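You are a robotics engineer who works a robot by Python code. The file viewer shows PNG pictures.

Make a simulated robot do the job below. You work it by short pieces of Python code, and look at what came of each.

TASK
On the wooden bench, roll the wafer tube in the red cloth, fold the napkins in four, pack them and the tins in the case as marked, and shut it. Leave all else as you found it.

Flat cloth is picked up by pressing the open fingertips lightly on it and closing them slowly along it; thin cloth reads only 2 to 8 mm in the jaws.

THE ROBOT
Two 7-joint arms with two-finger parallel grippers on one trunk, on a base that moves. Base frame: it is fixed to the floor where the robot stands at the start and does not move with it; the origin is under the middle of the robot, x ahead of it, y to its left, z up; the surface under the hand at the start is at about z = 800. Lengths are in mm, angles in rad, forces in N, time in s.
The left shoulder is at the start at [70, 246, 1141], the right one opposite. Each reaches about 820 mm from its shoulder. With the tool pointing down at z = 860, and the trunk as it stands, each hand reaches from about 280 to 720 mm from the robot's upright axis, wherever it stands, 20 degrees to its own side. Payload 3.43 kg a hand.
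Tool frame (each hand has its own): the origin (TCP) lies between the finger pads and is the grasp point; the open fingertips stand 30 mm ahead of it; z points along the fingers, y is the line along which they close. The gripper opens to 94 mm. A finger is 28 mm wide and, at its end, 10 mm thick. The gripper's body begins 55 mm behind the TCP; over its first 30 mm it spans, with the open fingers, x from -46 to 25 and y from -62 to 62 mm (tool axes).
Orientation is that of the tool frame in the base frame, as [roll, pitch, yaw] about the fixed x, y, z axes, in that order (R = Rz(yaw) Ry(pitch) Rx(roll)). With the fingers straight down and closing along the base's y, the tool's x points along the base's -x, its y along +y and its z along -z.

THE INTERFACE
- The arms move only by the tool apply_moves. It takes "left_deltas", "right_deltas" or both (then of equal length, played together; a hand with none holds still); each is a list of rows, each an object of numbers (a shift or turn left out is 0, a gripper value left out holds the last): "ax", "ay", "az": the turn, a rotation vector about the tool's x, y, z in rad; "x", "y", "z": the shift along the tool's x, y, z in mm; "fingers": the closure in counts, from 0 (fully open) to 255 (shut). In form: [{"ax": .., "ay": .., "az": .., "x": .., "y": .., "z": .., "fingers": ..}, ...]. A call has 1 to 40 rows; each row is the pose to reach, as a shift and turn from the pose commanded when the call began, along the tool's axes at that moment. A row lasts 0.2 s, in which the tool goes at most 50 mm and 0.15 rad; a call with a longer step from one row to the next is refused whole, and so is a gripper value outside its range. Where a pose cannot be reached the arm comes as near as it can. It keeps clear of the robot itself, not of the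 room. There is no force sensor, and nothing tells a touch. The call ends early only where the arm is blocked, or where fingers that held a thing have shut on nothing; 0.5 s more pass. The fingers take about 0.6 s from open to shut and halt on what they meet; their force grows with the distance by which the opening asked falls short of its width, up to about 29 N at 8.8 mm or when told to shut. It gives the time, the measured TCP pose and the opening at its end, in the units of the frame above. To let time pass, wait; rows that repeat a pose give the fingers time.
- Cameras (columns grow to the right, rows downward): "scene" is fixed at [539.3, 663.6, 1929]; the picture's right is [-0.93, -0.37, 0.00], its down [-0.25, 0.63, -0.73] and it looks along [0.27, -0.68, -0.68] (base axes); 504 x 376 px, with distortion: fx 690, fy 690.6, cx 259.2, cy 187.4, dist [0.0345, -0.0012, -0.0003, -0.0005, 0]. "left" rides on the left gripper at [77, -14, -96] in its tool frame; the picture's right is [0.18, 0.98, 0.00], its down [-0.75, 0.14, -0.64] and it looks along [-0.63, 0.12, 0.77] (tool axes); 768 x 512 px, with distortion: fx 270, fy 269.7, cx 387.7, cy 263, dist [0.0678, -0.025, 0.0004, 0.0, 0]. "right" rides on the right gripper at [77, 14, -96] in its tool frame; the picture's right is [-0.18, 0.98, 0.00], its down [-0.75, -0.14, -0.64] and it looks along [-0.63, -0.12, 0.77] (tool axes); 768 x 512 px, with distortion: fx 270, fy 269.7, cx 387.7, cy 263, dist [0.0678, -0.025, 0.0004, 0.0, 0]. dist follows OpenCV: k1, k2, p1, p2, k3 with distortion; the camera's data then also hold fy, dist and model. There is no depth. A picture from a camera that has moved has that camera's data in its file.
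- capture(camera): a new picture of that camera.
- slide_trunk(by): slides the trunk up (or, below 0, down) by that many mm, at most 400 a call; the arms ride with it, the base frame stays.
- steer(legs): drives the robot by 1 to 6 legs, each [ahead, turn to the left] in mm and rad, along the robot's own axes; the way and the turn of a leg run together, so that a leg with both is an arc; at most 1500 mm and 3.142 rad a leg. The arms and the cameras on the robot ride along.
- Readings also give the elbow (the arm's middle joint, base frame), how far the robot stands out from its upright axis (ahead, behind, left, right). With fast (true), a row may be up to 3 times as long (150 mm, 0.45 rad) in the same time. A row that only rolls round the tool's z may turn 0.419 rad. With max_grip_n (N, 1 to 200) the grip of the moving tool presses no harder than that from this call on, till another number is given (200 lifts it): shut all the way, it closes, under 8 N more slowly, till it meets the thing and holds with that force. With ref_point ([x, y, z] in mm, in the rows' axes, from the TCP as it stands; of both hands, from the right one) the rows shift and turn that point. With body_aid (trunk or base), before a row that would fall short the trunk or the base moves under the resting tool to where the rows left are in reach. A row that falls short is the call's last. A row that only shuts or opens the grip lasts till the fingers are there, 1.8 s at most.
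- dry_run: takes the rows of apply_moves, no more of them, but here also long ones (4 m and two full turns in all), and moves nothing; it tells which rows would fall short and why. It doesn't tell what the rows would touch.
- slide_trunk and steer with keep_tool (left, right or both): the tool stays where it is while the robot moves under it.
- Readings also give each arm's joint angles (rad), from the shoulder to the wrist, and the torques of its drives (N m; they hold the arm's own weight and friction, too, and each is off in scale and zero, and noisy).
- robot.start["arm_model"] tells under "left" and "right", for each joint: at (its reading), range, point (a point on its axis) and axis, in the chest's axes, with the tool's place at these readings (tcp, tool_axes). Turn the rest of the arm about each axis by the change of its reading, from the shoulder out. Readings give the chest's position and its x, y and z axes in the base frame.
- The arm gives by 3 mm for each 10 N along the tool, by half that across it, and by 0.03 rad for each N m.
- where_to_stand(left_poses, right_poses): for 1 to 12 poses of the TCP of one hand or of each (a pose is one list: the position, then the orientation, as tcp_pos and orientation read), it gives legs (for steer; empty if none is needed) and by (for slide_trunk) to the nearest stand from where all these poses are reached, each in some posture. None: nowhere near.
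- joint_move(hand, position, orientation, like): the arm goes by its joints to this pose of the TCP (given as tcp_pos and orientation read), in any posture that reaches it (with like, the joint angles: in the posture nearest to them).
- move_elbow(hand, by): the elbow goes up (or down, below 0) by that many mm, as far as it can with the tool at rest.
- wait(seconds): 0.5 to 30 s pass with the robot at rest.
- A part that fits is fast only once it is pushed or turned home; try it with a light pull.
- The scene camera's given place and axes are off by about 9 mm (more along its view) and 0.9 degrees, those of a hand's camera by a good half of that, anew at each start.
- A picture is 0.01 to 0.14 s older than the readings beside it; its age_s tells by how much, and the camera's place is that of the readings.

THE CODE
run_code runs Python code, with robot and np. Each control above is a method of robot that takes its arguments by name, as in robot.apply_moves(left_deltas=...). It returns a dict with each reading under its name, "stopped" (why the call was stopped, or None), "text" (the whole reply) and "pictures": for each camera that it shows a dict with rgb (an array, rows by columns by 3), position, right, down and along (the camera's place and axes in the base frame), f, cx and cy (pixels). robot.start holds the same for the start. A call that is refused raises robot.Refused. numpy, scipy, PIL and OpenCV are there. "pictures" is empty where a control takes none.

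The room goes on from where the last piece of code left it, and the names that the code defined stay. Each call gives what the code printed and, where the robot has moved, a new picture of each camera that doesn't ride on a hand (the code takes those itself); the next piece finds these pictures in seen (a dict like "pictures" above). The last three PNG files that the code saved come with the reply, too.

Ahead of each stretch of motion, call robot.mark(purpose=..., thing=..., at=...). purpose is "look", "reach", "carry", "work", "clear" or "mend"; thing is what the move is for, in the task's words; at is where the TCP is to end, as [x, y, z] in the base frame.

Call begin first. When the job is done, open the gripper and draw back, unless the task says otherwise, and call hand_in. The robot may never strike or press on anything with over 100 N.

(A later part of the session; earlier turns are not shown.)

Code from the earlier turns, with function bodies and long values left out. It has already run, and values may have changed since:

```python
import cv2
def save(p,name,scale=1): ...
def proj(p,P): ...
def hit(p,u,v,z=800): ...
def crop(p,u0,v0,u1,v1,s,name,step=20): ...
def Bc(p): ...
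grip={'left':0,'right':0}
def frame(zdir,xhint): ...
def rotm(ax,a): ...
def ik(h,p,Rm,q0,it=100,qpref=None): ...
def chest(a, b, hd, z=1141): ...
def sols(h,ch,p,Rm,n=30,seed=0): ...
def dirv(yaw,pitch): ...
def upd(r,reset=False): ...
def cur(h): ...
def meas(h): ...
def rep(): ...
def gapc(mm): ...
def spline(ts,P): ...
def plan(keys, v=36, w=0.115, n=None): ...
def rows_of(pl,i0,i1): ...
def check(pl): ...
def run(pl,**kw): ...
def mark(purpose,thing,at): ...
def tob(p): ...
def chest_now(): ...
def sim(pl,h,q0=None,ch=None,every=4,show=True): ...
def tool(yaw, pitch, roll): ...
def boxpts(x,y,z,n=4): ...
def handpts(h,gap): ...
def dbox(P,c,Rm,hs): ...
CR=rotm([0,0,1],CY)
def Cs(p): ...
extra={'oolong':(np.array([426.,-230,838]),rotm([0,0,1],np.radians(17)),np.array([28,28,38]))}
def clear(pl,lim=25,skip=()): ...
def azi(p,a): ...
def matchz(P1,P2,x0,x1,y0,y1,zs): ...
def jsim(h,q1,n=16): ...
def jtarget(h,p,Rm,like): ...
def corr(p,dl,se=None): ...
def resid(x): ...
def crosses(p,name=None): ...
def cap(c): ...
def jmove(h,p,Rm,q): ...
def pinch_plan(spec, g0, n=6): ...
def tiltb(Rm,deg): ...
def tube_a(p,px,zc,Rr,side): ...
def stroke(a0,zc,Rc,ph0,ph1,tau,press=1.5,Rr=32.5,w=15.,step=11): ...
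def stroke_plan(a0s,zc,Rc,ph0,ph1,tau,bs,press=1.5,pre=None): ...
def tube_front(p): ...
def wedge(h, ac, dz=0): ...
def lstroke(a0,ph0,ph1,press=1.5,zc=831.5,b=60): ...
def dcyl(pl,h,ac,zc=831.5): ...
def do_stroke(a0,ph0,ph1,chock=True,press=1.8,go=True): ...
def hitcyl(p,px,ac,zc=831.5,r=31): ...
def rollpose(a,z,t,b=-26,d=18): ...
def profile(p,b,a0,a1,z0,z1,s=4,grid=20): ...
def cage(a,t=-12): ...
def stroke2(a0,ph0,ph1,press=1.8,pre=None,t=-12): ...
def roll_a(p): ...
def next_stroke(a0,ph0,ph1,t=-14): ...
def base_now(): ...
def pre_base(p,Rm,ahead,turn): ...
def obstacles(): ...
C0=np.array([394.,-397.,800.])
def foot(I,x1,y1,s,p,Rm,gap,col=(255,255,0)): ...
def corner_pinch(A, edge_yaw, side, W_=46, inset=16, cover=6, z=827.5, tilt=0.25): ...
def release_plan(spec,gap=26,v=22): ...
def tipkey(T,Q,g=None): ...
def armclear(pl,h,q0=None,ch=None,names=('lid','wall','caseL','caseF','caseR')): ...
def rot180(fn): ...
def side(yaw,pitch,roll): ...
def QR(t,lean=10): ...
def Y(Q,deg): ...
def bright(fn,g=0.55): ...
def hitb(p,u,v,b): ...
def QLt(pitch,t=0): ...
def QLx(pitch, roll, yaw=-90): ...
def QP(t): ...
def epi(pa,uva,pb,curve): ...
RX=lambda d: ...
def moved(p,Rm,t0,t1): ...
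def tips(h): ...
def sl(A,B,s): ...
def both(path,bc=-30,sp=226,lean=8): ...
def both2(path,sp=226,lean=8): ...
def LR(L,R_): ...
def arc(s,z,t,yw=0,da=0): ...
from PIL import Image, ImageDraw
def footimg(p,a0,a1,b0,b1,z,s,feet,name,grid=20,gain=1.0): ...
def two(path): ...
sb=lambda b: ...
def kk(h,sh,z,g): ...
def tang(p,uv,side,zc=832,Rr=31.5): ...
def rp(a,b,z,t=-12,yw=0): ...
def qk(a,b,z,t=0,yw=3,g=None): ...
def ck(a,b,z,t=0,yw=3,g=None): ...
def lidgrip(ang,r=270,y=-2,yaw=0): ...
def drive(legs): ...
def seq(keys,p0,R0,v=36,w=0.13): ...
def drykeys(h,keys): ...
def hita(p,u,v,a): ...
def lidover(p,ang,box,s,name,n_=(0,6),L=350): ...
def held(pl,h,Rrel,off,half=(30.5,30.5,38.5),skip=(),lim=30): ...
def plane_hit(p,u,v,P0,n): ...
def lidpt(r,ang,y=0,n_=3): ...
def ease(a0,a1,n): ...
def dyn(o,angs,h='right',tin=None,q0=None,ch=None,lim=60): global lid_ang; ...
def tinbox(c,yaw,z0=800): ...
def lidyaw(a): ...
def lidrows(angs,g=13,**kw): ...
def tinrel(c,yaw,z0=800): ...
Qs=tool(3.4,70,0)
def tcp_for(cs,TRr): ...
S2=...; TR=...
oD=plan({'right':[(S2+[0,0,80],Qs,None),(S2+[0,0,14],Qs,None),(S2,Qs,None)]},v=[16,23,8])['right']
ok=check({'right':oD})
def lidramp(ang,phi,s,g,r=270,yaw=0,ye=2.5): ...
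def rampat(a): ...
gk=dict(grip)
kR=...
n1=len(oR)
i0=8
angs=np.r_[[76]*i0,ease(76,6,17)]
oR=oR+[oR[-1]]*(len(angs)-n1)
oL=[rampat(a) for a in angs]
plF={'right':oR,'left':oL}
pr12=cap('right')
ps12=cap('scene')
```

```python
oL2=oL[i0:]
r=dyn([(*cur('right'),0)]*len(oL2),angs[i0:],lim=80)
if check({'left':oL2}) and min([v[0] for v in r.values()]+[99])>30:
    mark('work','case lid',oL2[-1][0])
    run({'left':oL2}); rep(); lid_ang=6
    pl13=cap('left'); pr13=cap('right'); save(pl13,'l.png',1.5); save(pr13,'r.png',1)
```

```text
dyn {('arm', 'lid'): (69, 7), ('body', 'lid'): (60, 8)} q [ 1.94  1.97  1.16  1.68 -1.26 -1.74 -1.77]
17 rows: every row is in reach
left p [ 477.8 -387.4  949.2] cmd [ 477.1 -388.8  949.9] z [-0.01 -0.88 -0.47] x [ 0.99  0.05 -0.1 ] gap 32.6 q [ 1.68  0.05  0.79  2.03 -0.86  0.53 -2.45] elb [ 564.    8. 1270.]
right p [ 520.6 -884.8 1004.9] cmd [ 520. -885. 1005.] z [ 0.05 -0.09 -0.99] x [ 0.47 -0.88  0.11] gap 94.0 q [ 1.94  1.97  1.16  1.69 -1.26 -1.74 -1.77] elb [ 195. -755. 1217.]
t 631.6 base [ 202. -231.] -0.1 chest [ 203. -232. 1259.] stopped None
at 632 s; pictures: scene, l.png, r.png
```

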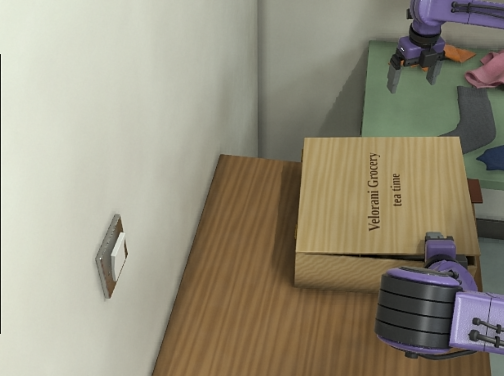

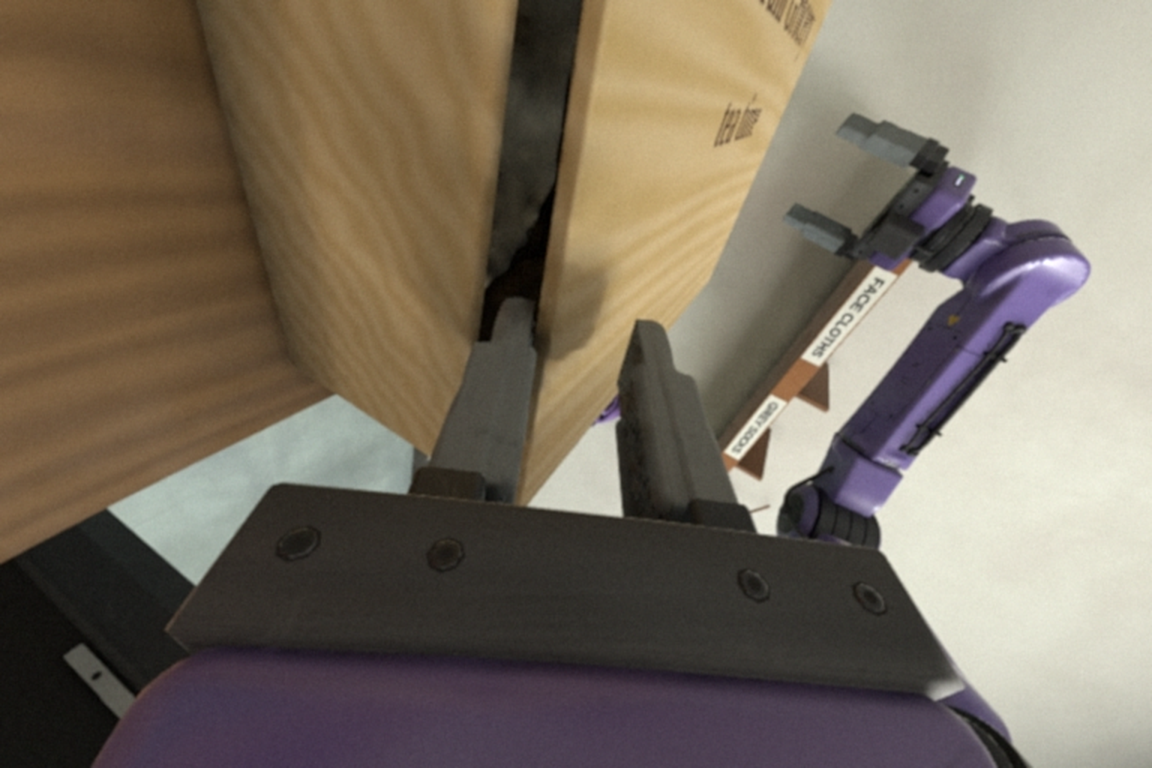

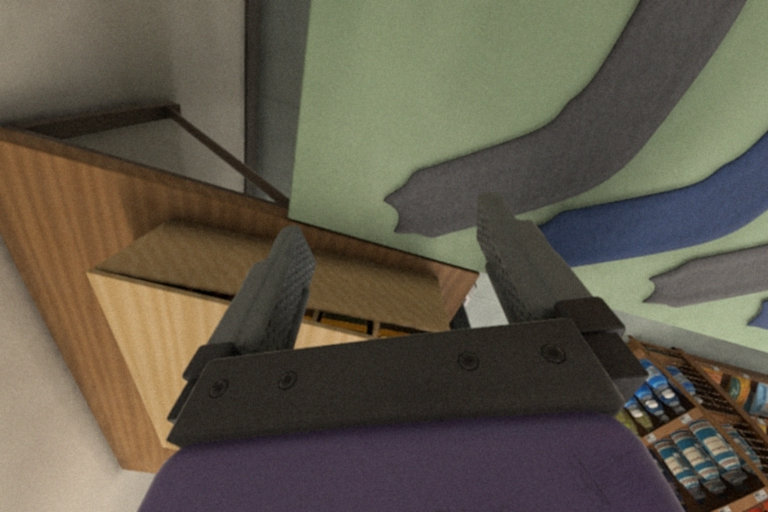

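```python
def toC(P): return (np.asarray(P)-C0)@CR
bt=[toC(hit(pl13,u/1.5,v/1.5,800)) for u,v in [(198,10),(243,200),(288,350)]]; print('wall foot',np.round(bt,1))
for vv in (0,2.5):
    P0=Cs([0,vv,0]); nn=CR[:,1]
    print(vv,'rim outer',[toC(plane_hit(pl13,u/1.5,v/1.5,P0,nn)).round(1) for u,v in [(508,20),(494,160),(478,320)]])
    print(vv,'lid under',[toC(plane_hit(pl13,u/1.5,v/1.5,P0,nn)).round(1) for u,v in [(582,20),(560,160),(537,310)]])
    print(vv,'lid top',[toC(plane_hit(pl13,u/1.5,v/1.5,P0,nn)).round(1) for u,v in [(604,20),(577,160),(550,310)]])
P,Q=meas('left'); g=32.6
print('tip upper edge',toC(P+30*Q[:,2]-g/2*Q[:,1]).round(1),'lower',toC(P+30*Q[:,2]-(g/2+10)*Q[:,1]).round(1))
crop(pl13,280,120,420,340,5,'c1.png',20); bright('c1.png')
```

```text
wall foot [[133.3   0.9   0. ]
 [ 78.7   2.2   0. ]
 [  5.4   0.8   0. ]]
0 rim outer [array([158.7,   0. , 106. ]), array([132.8,   0. , 106.3]), array([ 84.9,   0. , 106.9])]
0 lid under [array([163.1,   0. , 122.7]), array([139.5,  -0. , 124.2]), array([100.,   0., 127.])]
0 lid top [array([164.2,   0. , 127.2]), array([141. ,  -0. , 128.4]), array([102.2,  -0. , 131.1])]
2.5 rim outer [array([158.9,   2.5, 107.8]), array([133.7,   2.5, 108.1]), array([ 87. ,   2.5, 108.7])]
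2.5 lid under [array([163.1,   2.5, 124.1]), array([140.2,   2.5, 125.5]), array([101.7,   2.5, 128.3])]
2.5 lid top [array([164.3,   2.5, 128.5]), array([141.7,   2.5, 129.6]), array([103.9,   2.5, 132.3])]
tip upper edge [ 81.2 -13.6 120.8] lower [ 80.3  -8.9 112.1]
at 632 s; pictures: c1.png
```

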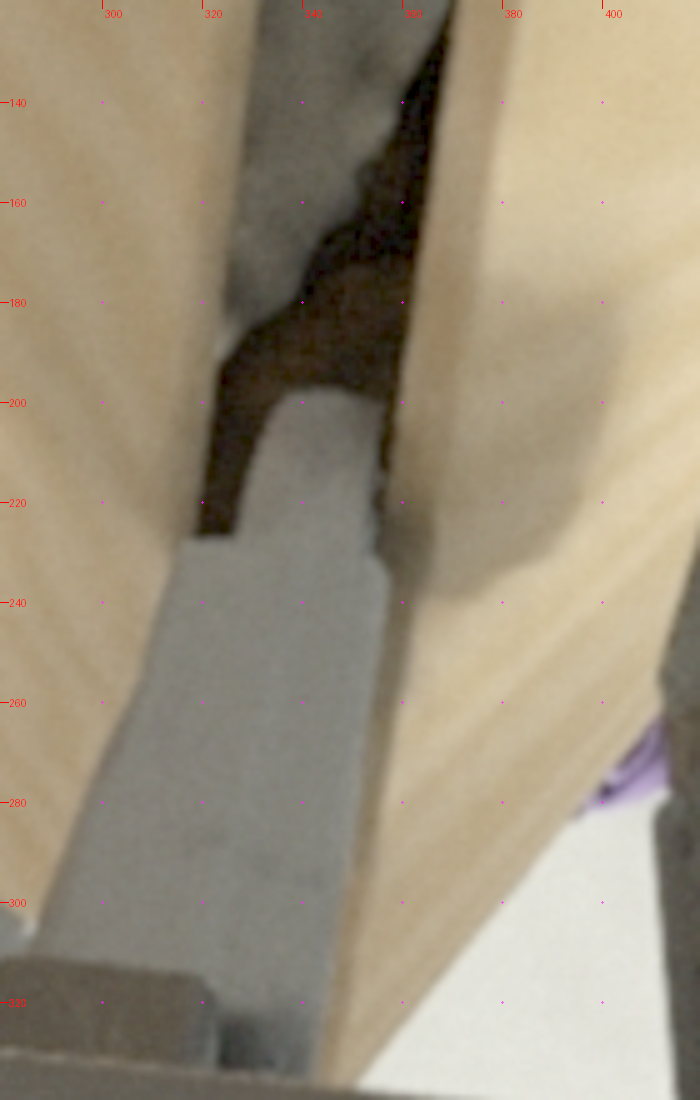

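```python
def Epose(v,z,ang,g=32):
    p,Q,f=lidramp(ang,28,20,g); E=Cs([80.5,v,z]); return (E-30*Q[:,2]+g/2*Q[:,1],Q,f)
o=[Epose(*e) for e in [(-11,118,5),(-7,115.3,3.8),(-2.5,113.8,2.7),(0,110.5,1.8),(2,107,1),(4,104.5,0.3),(9,104,0),(18,107,0)]]
print(np.round([p for p,_,_ in o],1), cur('left')[0])
if check({'left':o}):
    mark('work','case lid',o[-1][0])
    run({'left':o}); rep(); lid_ang=0
    pl14=cap('left'); pr14=cap('right'); save(pl14,'l.png',1.5); crop(pr14,70,200,500,400,2.5,'r.png',0); crop(cap('scene'),280,110,504,320,4.5,'c1.png',0)
```

```text
[[ 476.4 -384.7  946.1]
 [ 475.6 -380.7  943.4]
 [ 474.9 -376.3  942. ]
 [ 474.3 -373.8  938.7]
 [ 473.8 -371.8  935.2]
 [ 473.3 -369.8  932.7]
 [ 472.9 -364.8  932.2]
 [ 472.5 -355.9  935.2]] [ 477.13 -388.82  949.94]
8 rows: every row is in reach
left p [ 472.2 -354.9  934. ] cmd [ 472.5 -355.9  935.2] z [ 0.04 -0.88 -0.47] x [ 1.    0.05 -0.  ] gap 32.2 q [ 1.68  0.08  0.7   2.1  -0.92  0.67 -2.6 ] elb [ 564.   20. 1269.]
right p [ 520.4 -884.8 1005. ] cmd [ 520. -885. 1005.] z [ 0.05 -0.09 -0.99] x [ 0.47 -0.88  0.11] gap 94.0 q [ 1.94  1.97  1.16  1.69 -1.26 -1.74 -1.77] elb [ 195. -755. 1217.]
t 633.7 base [ 202. -231.] -0.1 chest [ 203. -232. 1259.] stopped None
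at 634 s; pictures: scene, l.png, r.png, c1.png
```

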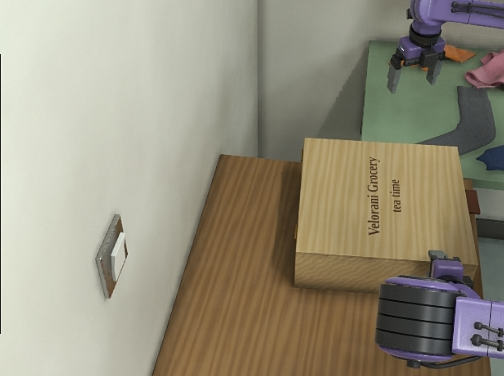

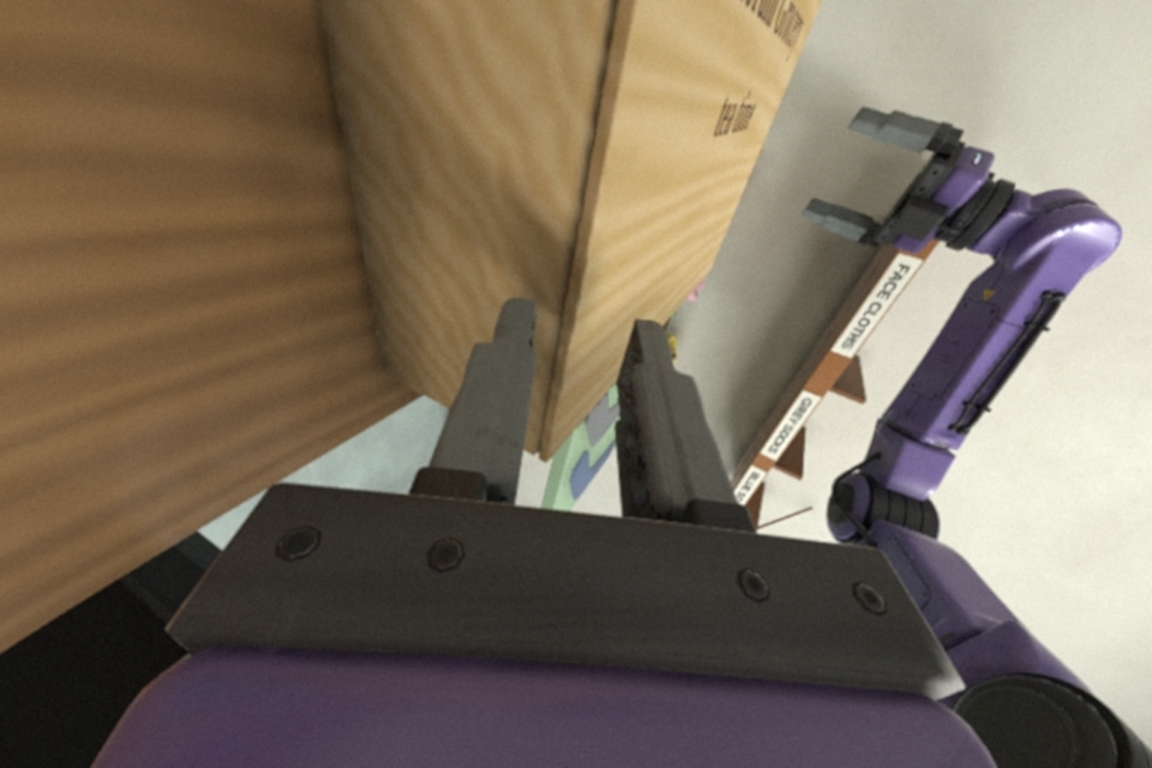

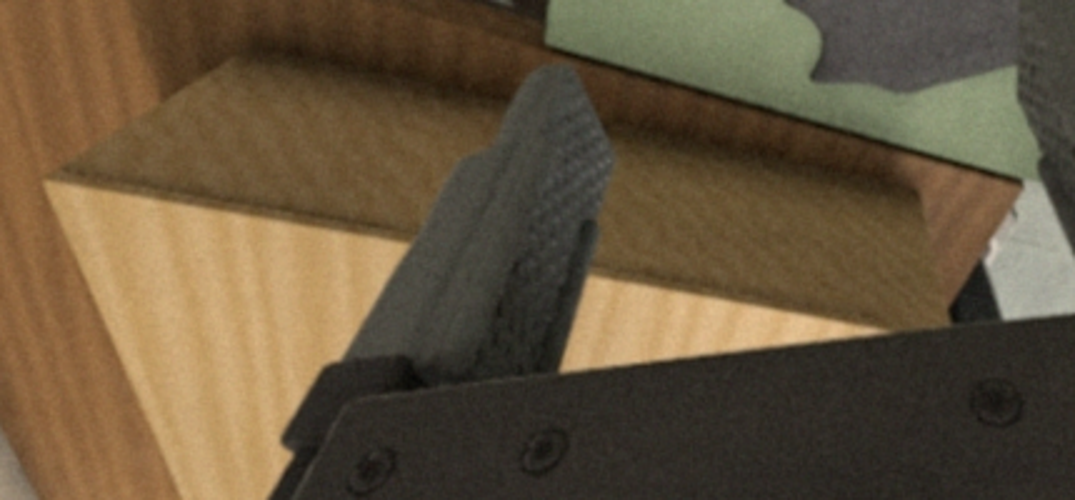

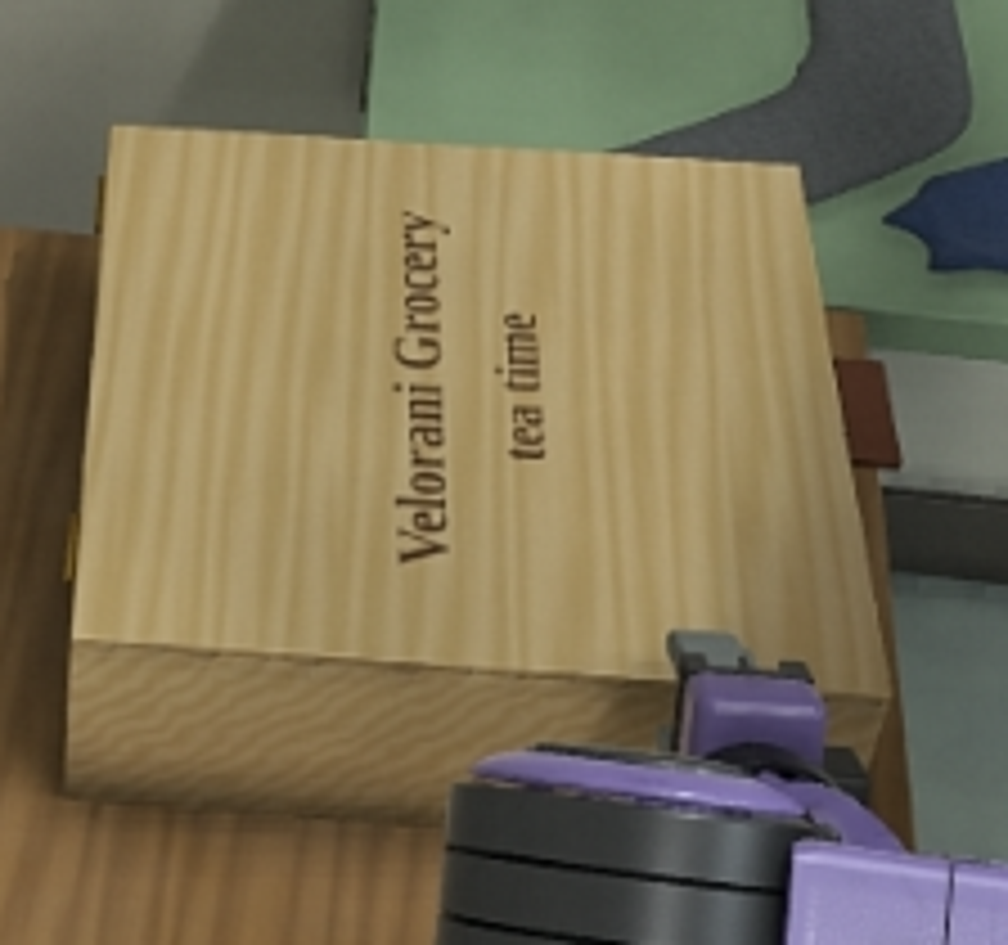

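```python
P0=Cs([0,1.3,0]); nn=CR[:,1]
seam=[toC(plane_hit(pl14,u/1.5,v/1.5,P0,nn)).round(1) for u,v in [(614,10),(589,160),(560,330),(539,450)]]; print('seam',seam)
crop(pl14,330,220,420,330,9,'c1.png',0); bright('c1.png')
zs=[s[2] for s in seam]
if max(zs)-min(zs)<2.5 and max(zs)<106.5:
    p,Q=cur('left')
    pl=plan({'left':[(p+[4,45,25],Q,45),((530,-190,1020),Q,94)]},v=[22,34])
    r=clear(pl,30)
    if check(pl):
        mark('clear','case lid',(530,-190,1020)); run(pl); rep()
        save(cap('left'),'l.png',1); save(cap('scene'),'s.png',2)
```

```text
seam [array([165.6,   1.3, 107.1]), array([133.5,   1.3, 107.2]), array([ 74.2,   1.3, 107.2]), array([  2.6,   1.3, 107.2])]
at 634 s; pictures: c1.png
```

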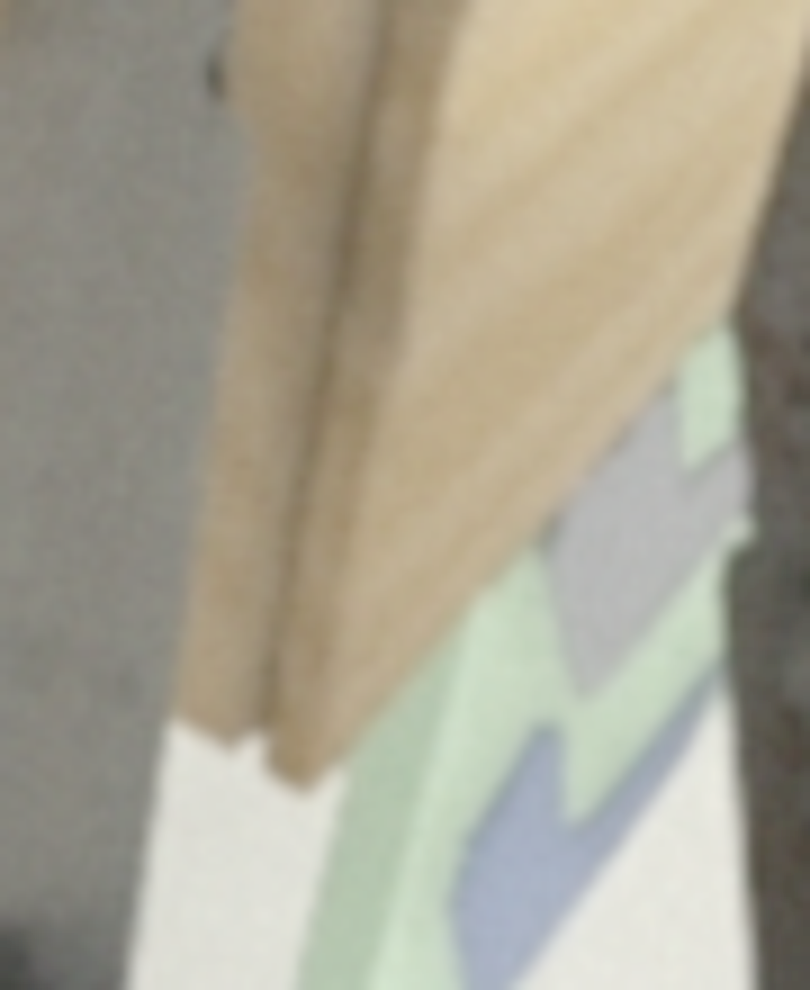

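```python
def rect(p,v,u0,u1,z0,z1,su,sz,name):
    U,Z=np.meshgrid(np.arange(u0,u1,1/su),np.arange(z1,z0,-1/sz))
    P=C0+np.stack([U,np.full_like(U,v),Z],-1)@CR.T
    uv=proj(p,P).astype(np.float32); im=cv2.remap(p['rgb'],uv[...,0],uv[...,1],cv2.INTER_CUBIC)
    I=Image.fromarray(np.clip(im*1.4,0,255).astype('uint8')); d=ImageDraw.Draw(I)
    for z in range(int(np.ceil(z0/5))*5,z1,5): d.line([(0,(z1-z)*sz),(12,(z1-z)*sz)],fill=(255,0,0)); d.text((14,(z1-z)*sz-5),str(z),fill=(255,0,0))
    for u in range(0,u1,50): d.text(((u-u0)*su,0),str(u),fill=(0,0,255))
    I.save(name)
rect(pl14,1.3,-15,175,92,120,5,14,'c1.png')
rect(pr14,-357,-15,365,90,122,2.6,12,'c2.png')
rect(ps:=cap('scene'),1.3,-25,375,80,130,2.5,8,'c3.png')
```

```text
at 634 s; pictures: c1.png, c2.png, c3.png
```

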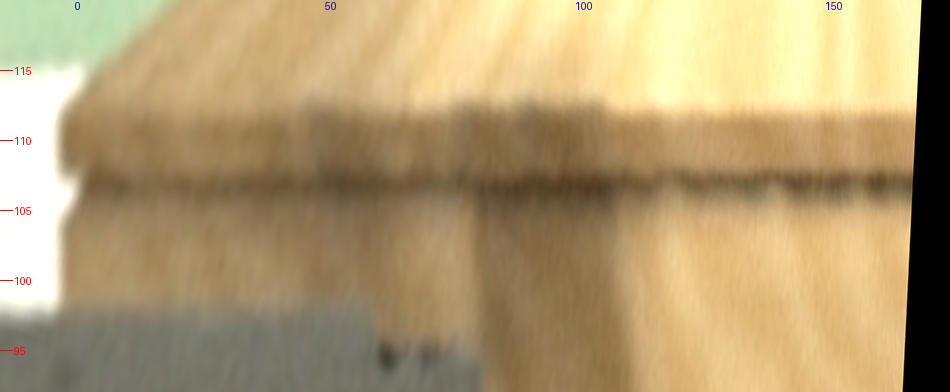

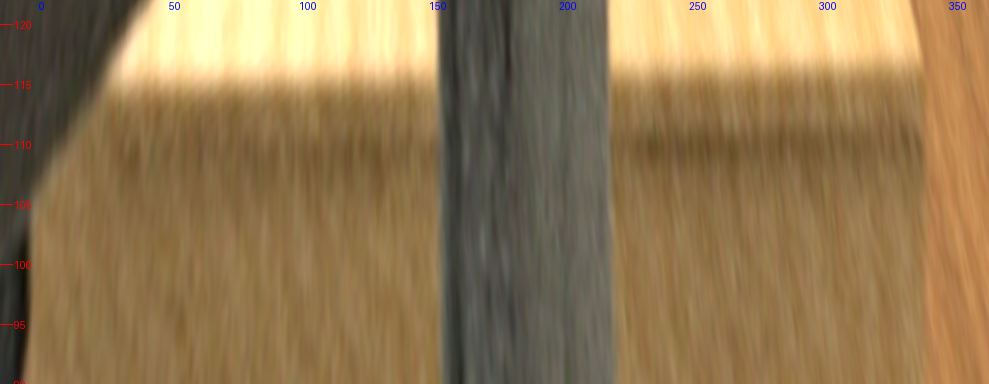

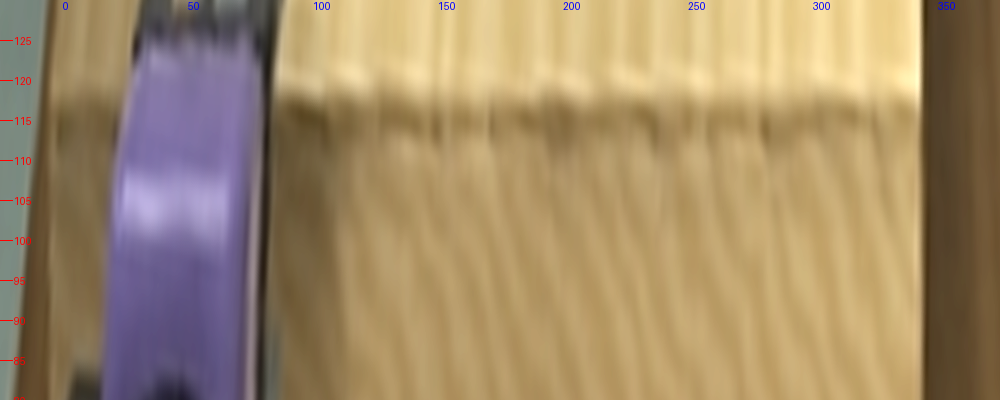

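```python
p,Q=cur('left')
pl=plan({'left':[(p+[4,45,25],Q,45),((530,-190,1020),Q,94)]},v=[22,34])
r=clear(pl,30)
if check(pl):
    mark('clear','case lid',(530,-190,1020)); run(pl); rep()
    save(cap('left'),'l.png',1); save(cap('scene'),'s.png',2); save(cap('right'),'r.png',1)
```

```text
clear {('left', 'fing', 'lid'): (29.3, 0)}
8 rows: every row is in reach
left p [ 530.  -189.4 1019. ] cmd [ 530. -190. 1020.] z [ 0.04 -0.88 -0.47] x [ 1.    0.05 -0.  ] gap 94.0 q [ 2.14  0.73  0.4   2.37 -1.99  0.38 -1.61] elb [ 476.  199. 1357.]
right p [ 520.4 -884.4 1005.2] cmd [ 520. -885. 1005.] z [ 0.05 -0.09 -0.99] x [ 0.47 -0.88  0.11] gap 94.0 q [ 1.94  1.97  1.16  1.69 -1.26 -1.74 -1.77] elb [ 195. -755. 1217.]
t 636.6 base [ 202. -231.] -0.1 chest [ 203. -231. 1259.] stopped None
at 637 s; pictures: scene, l.png, s.png, r.png
```

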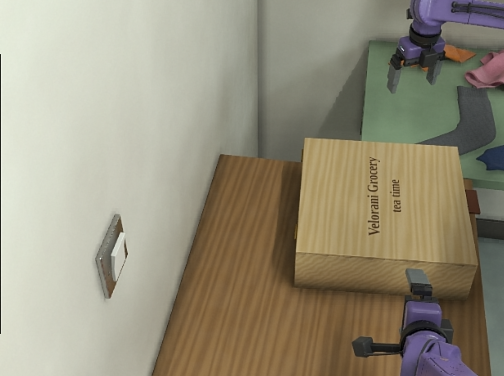

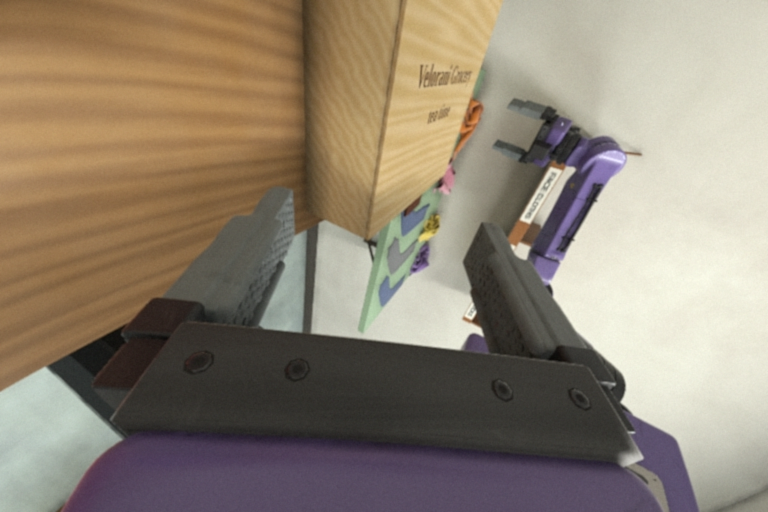

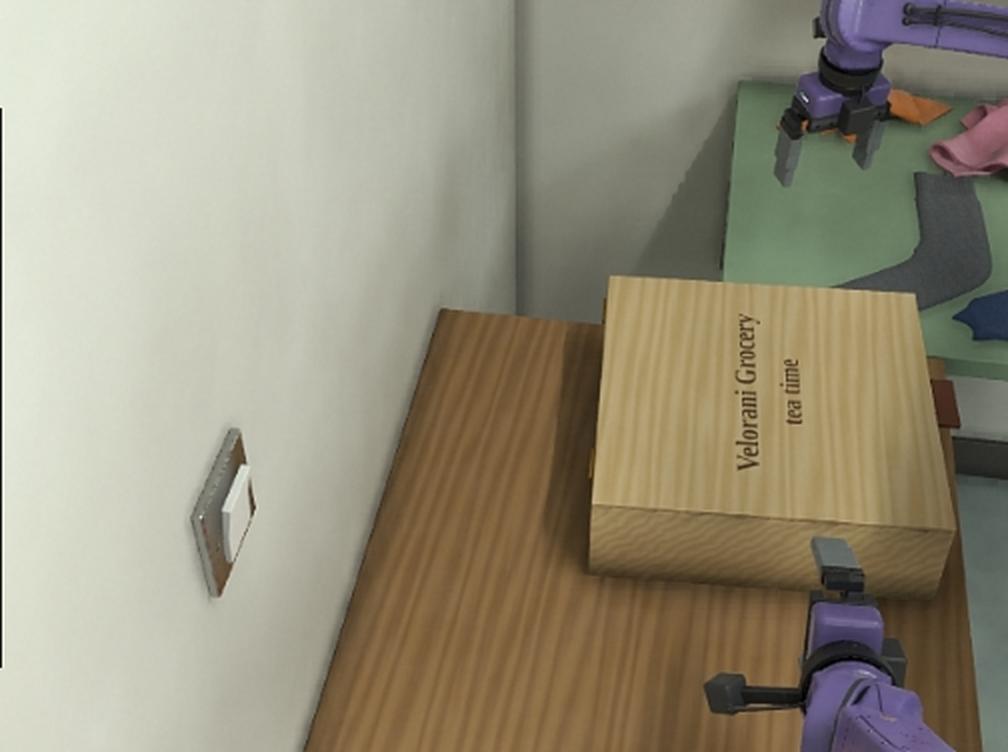

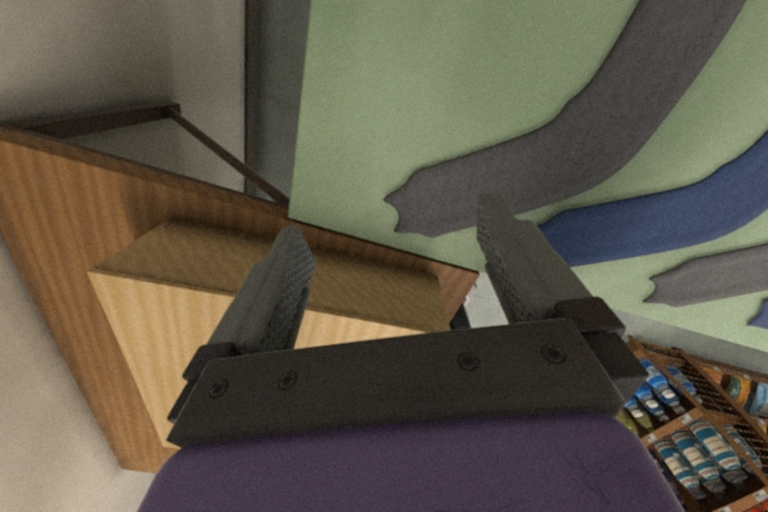

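Request:
hand_in()

```text
Handed in.
```

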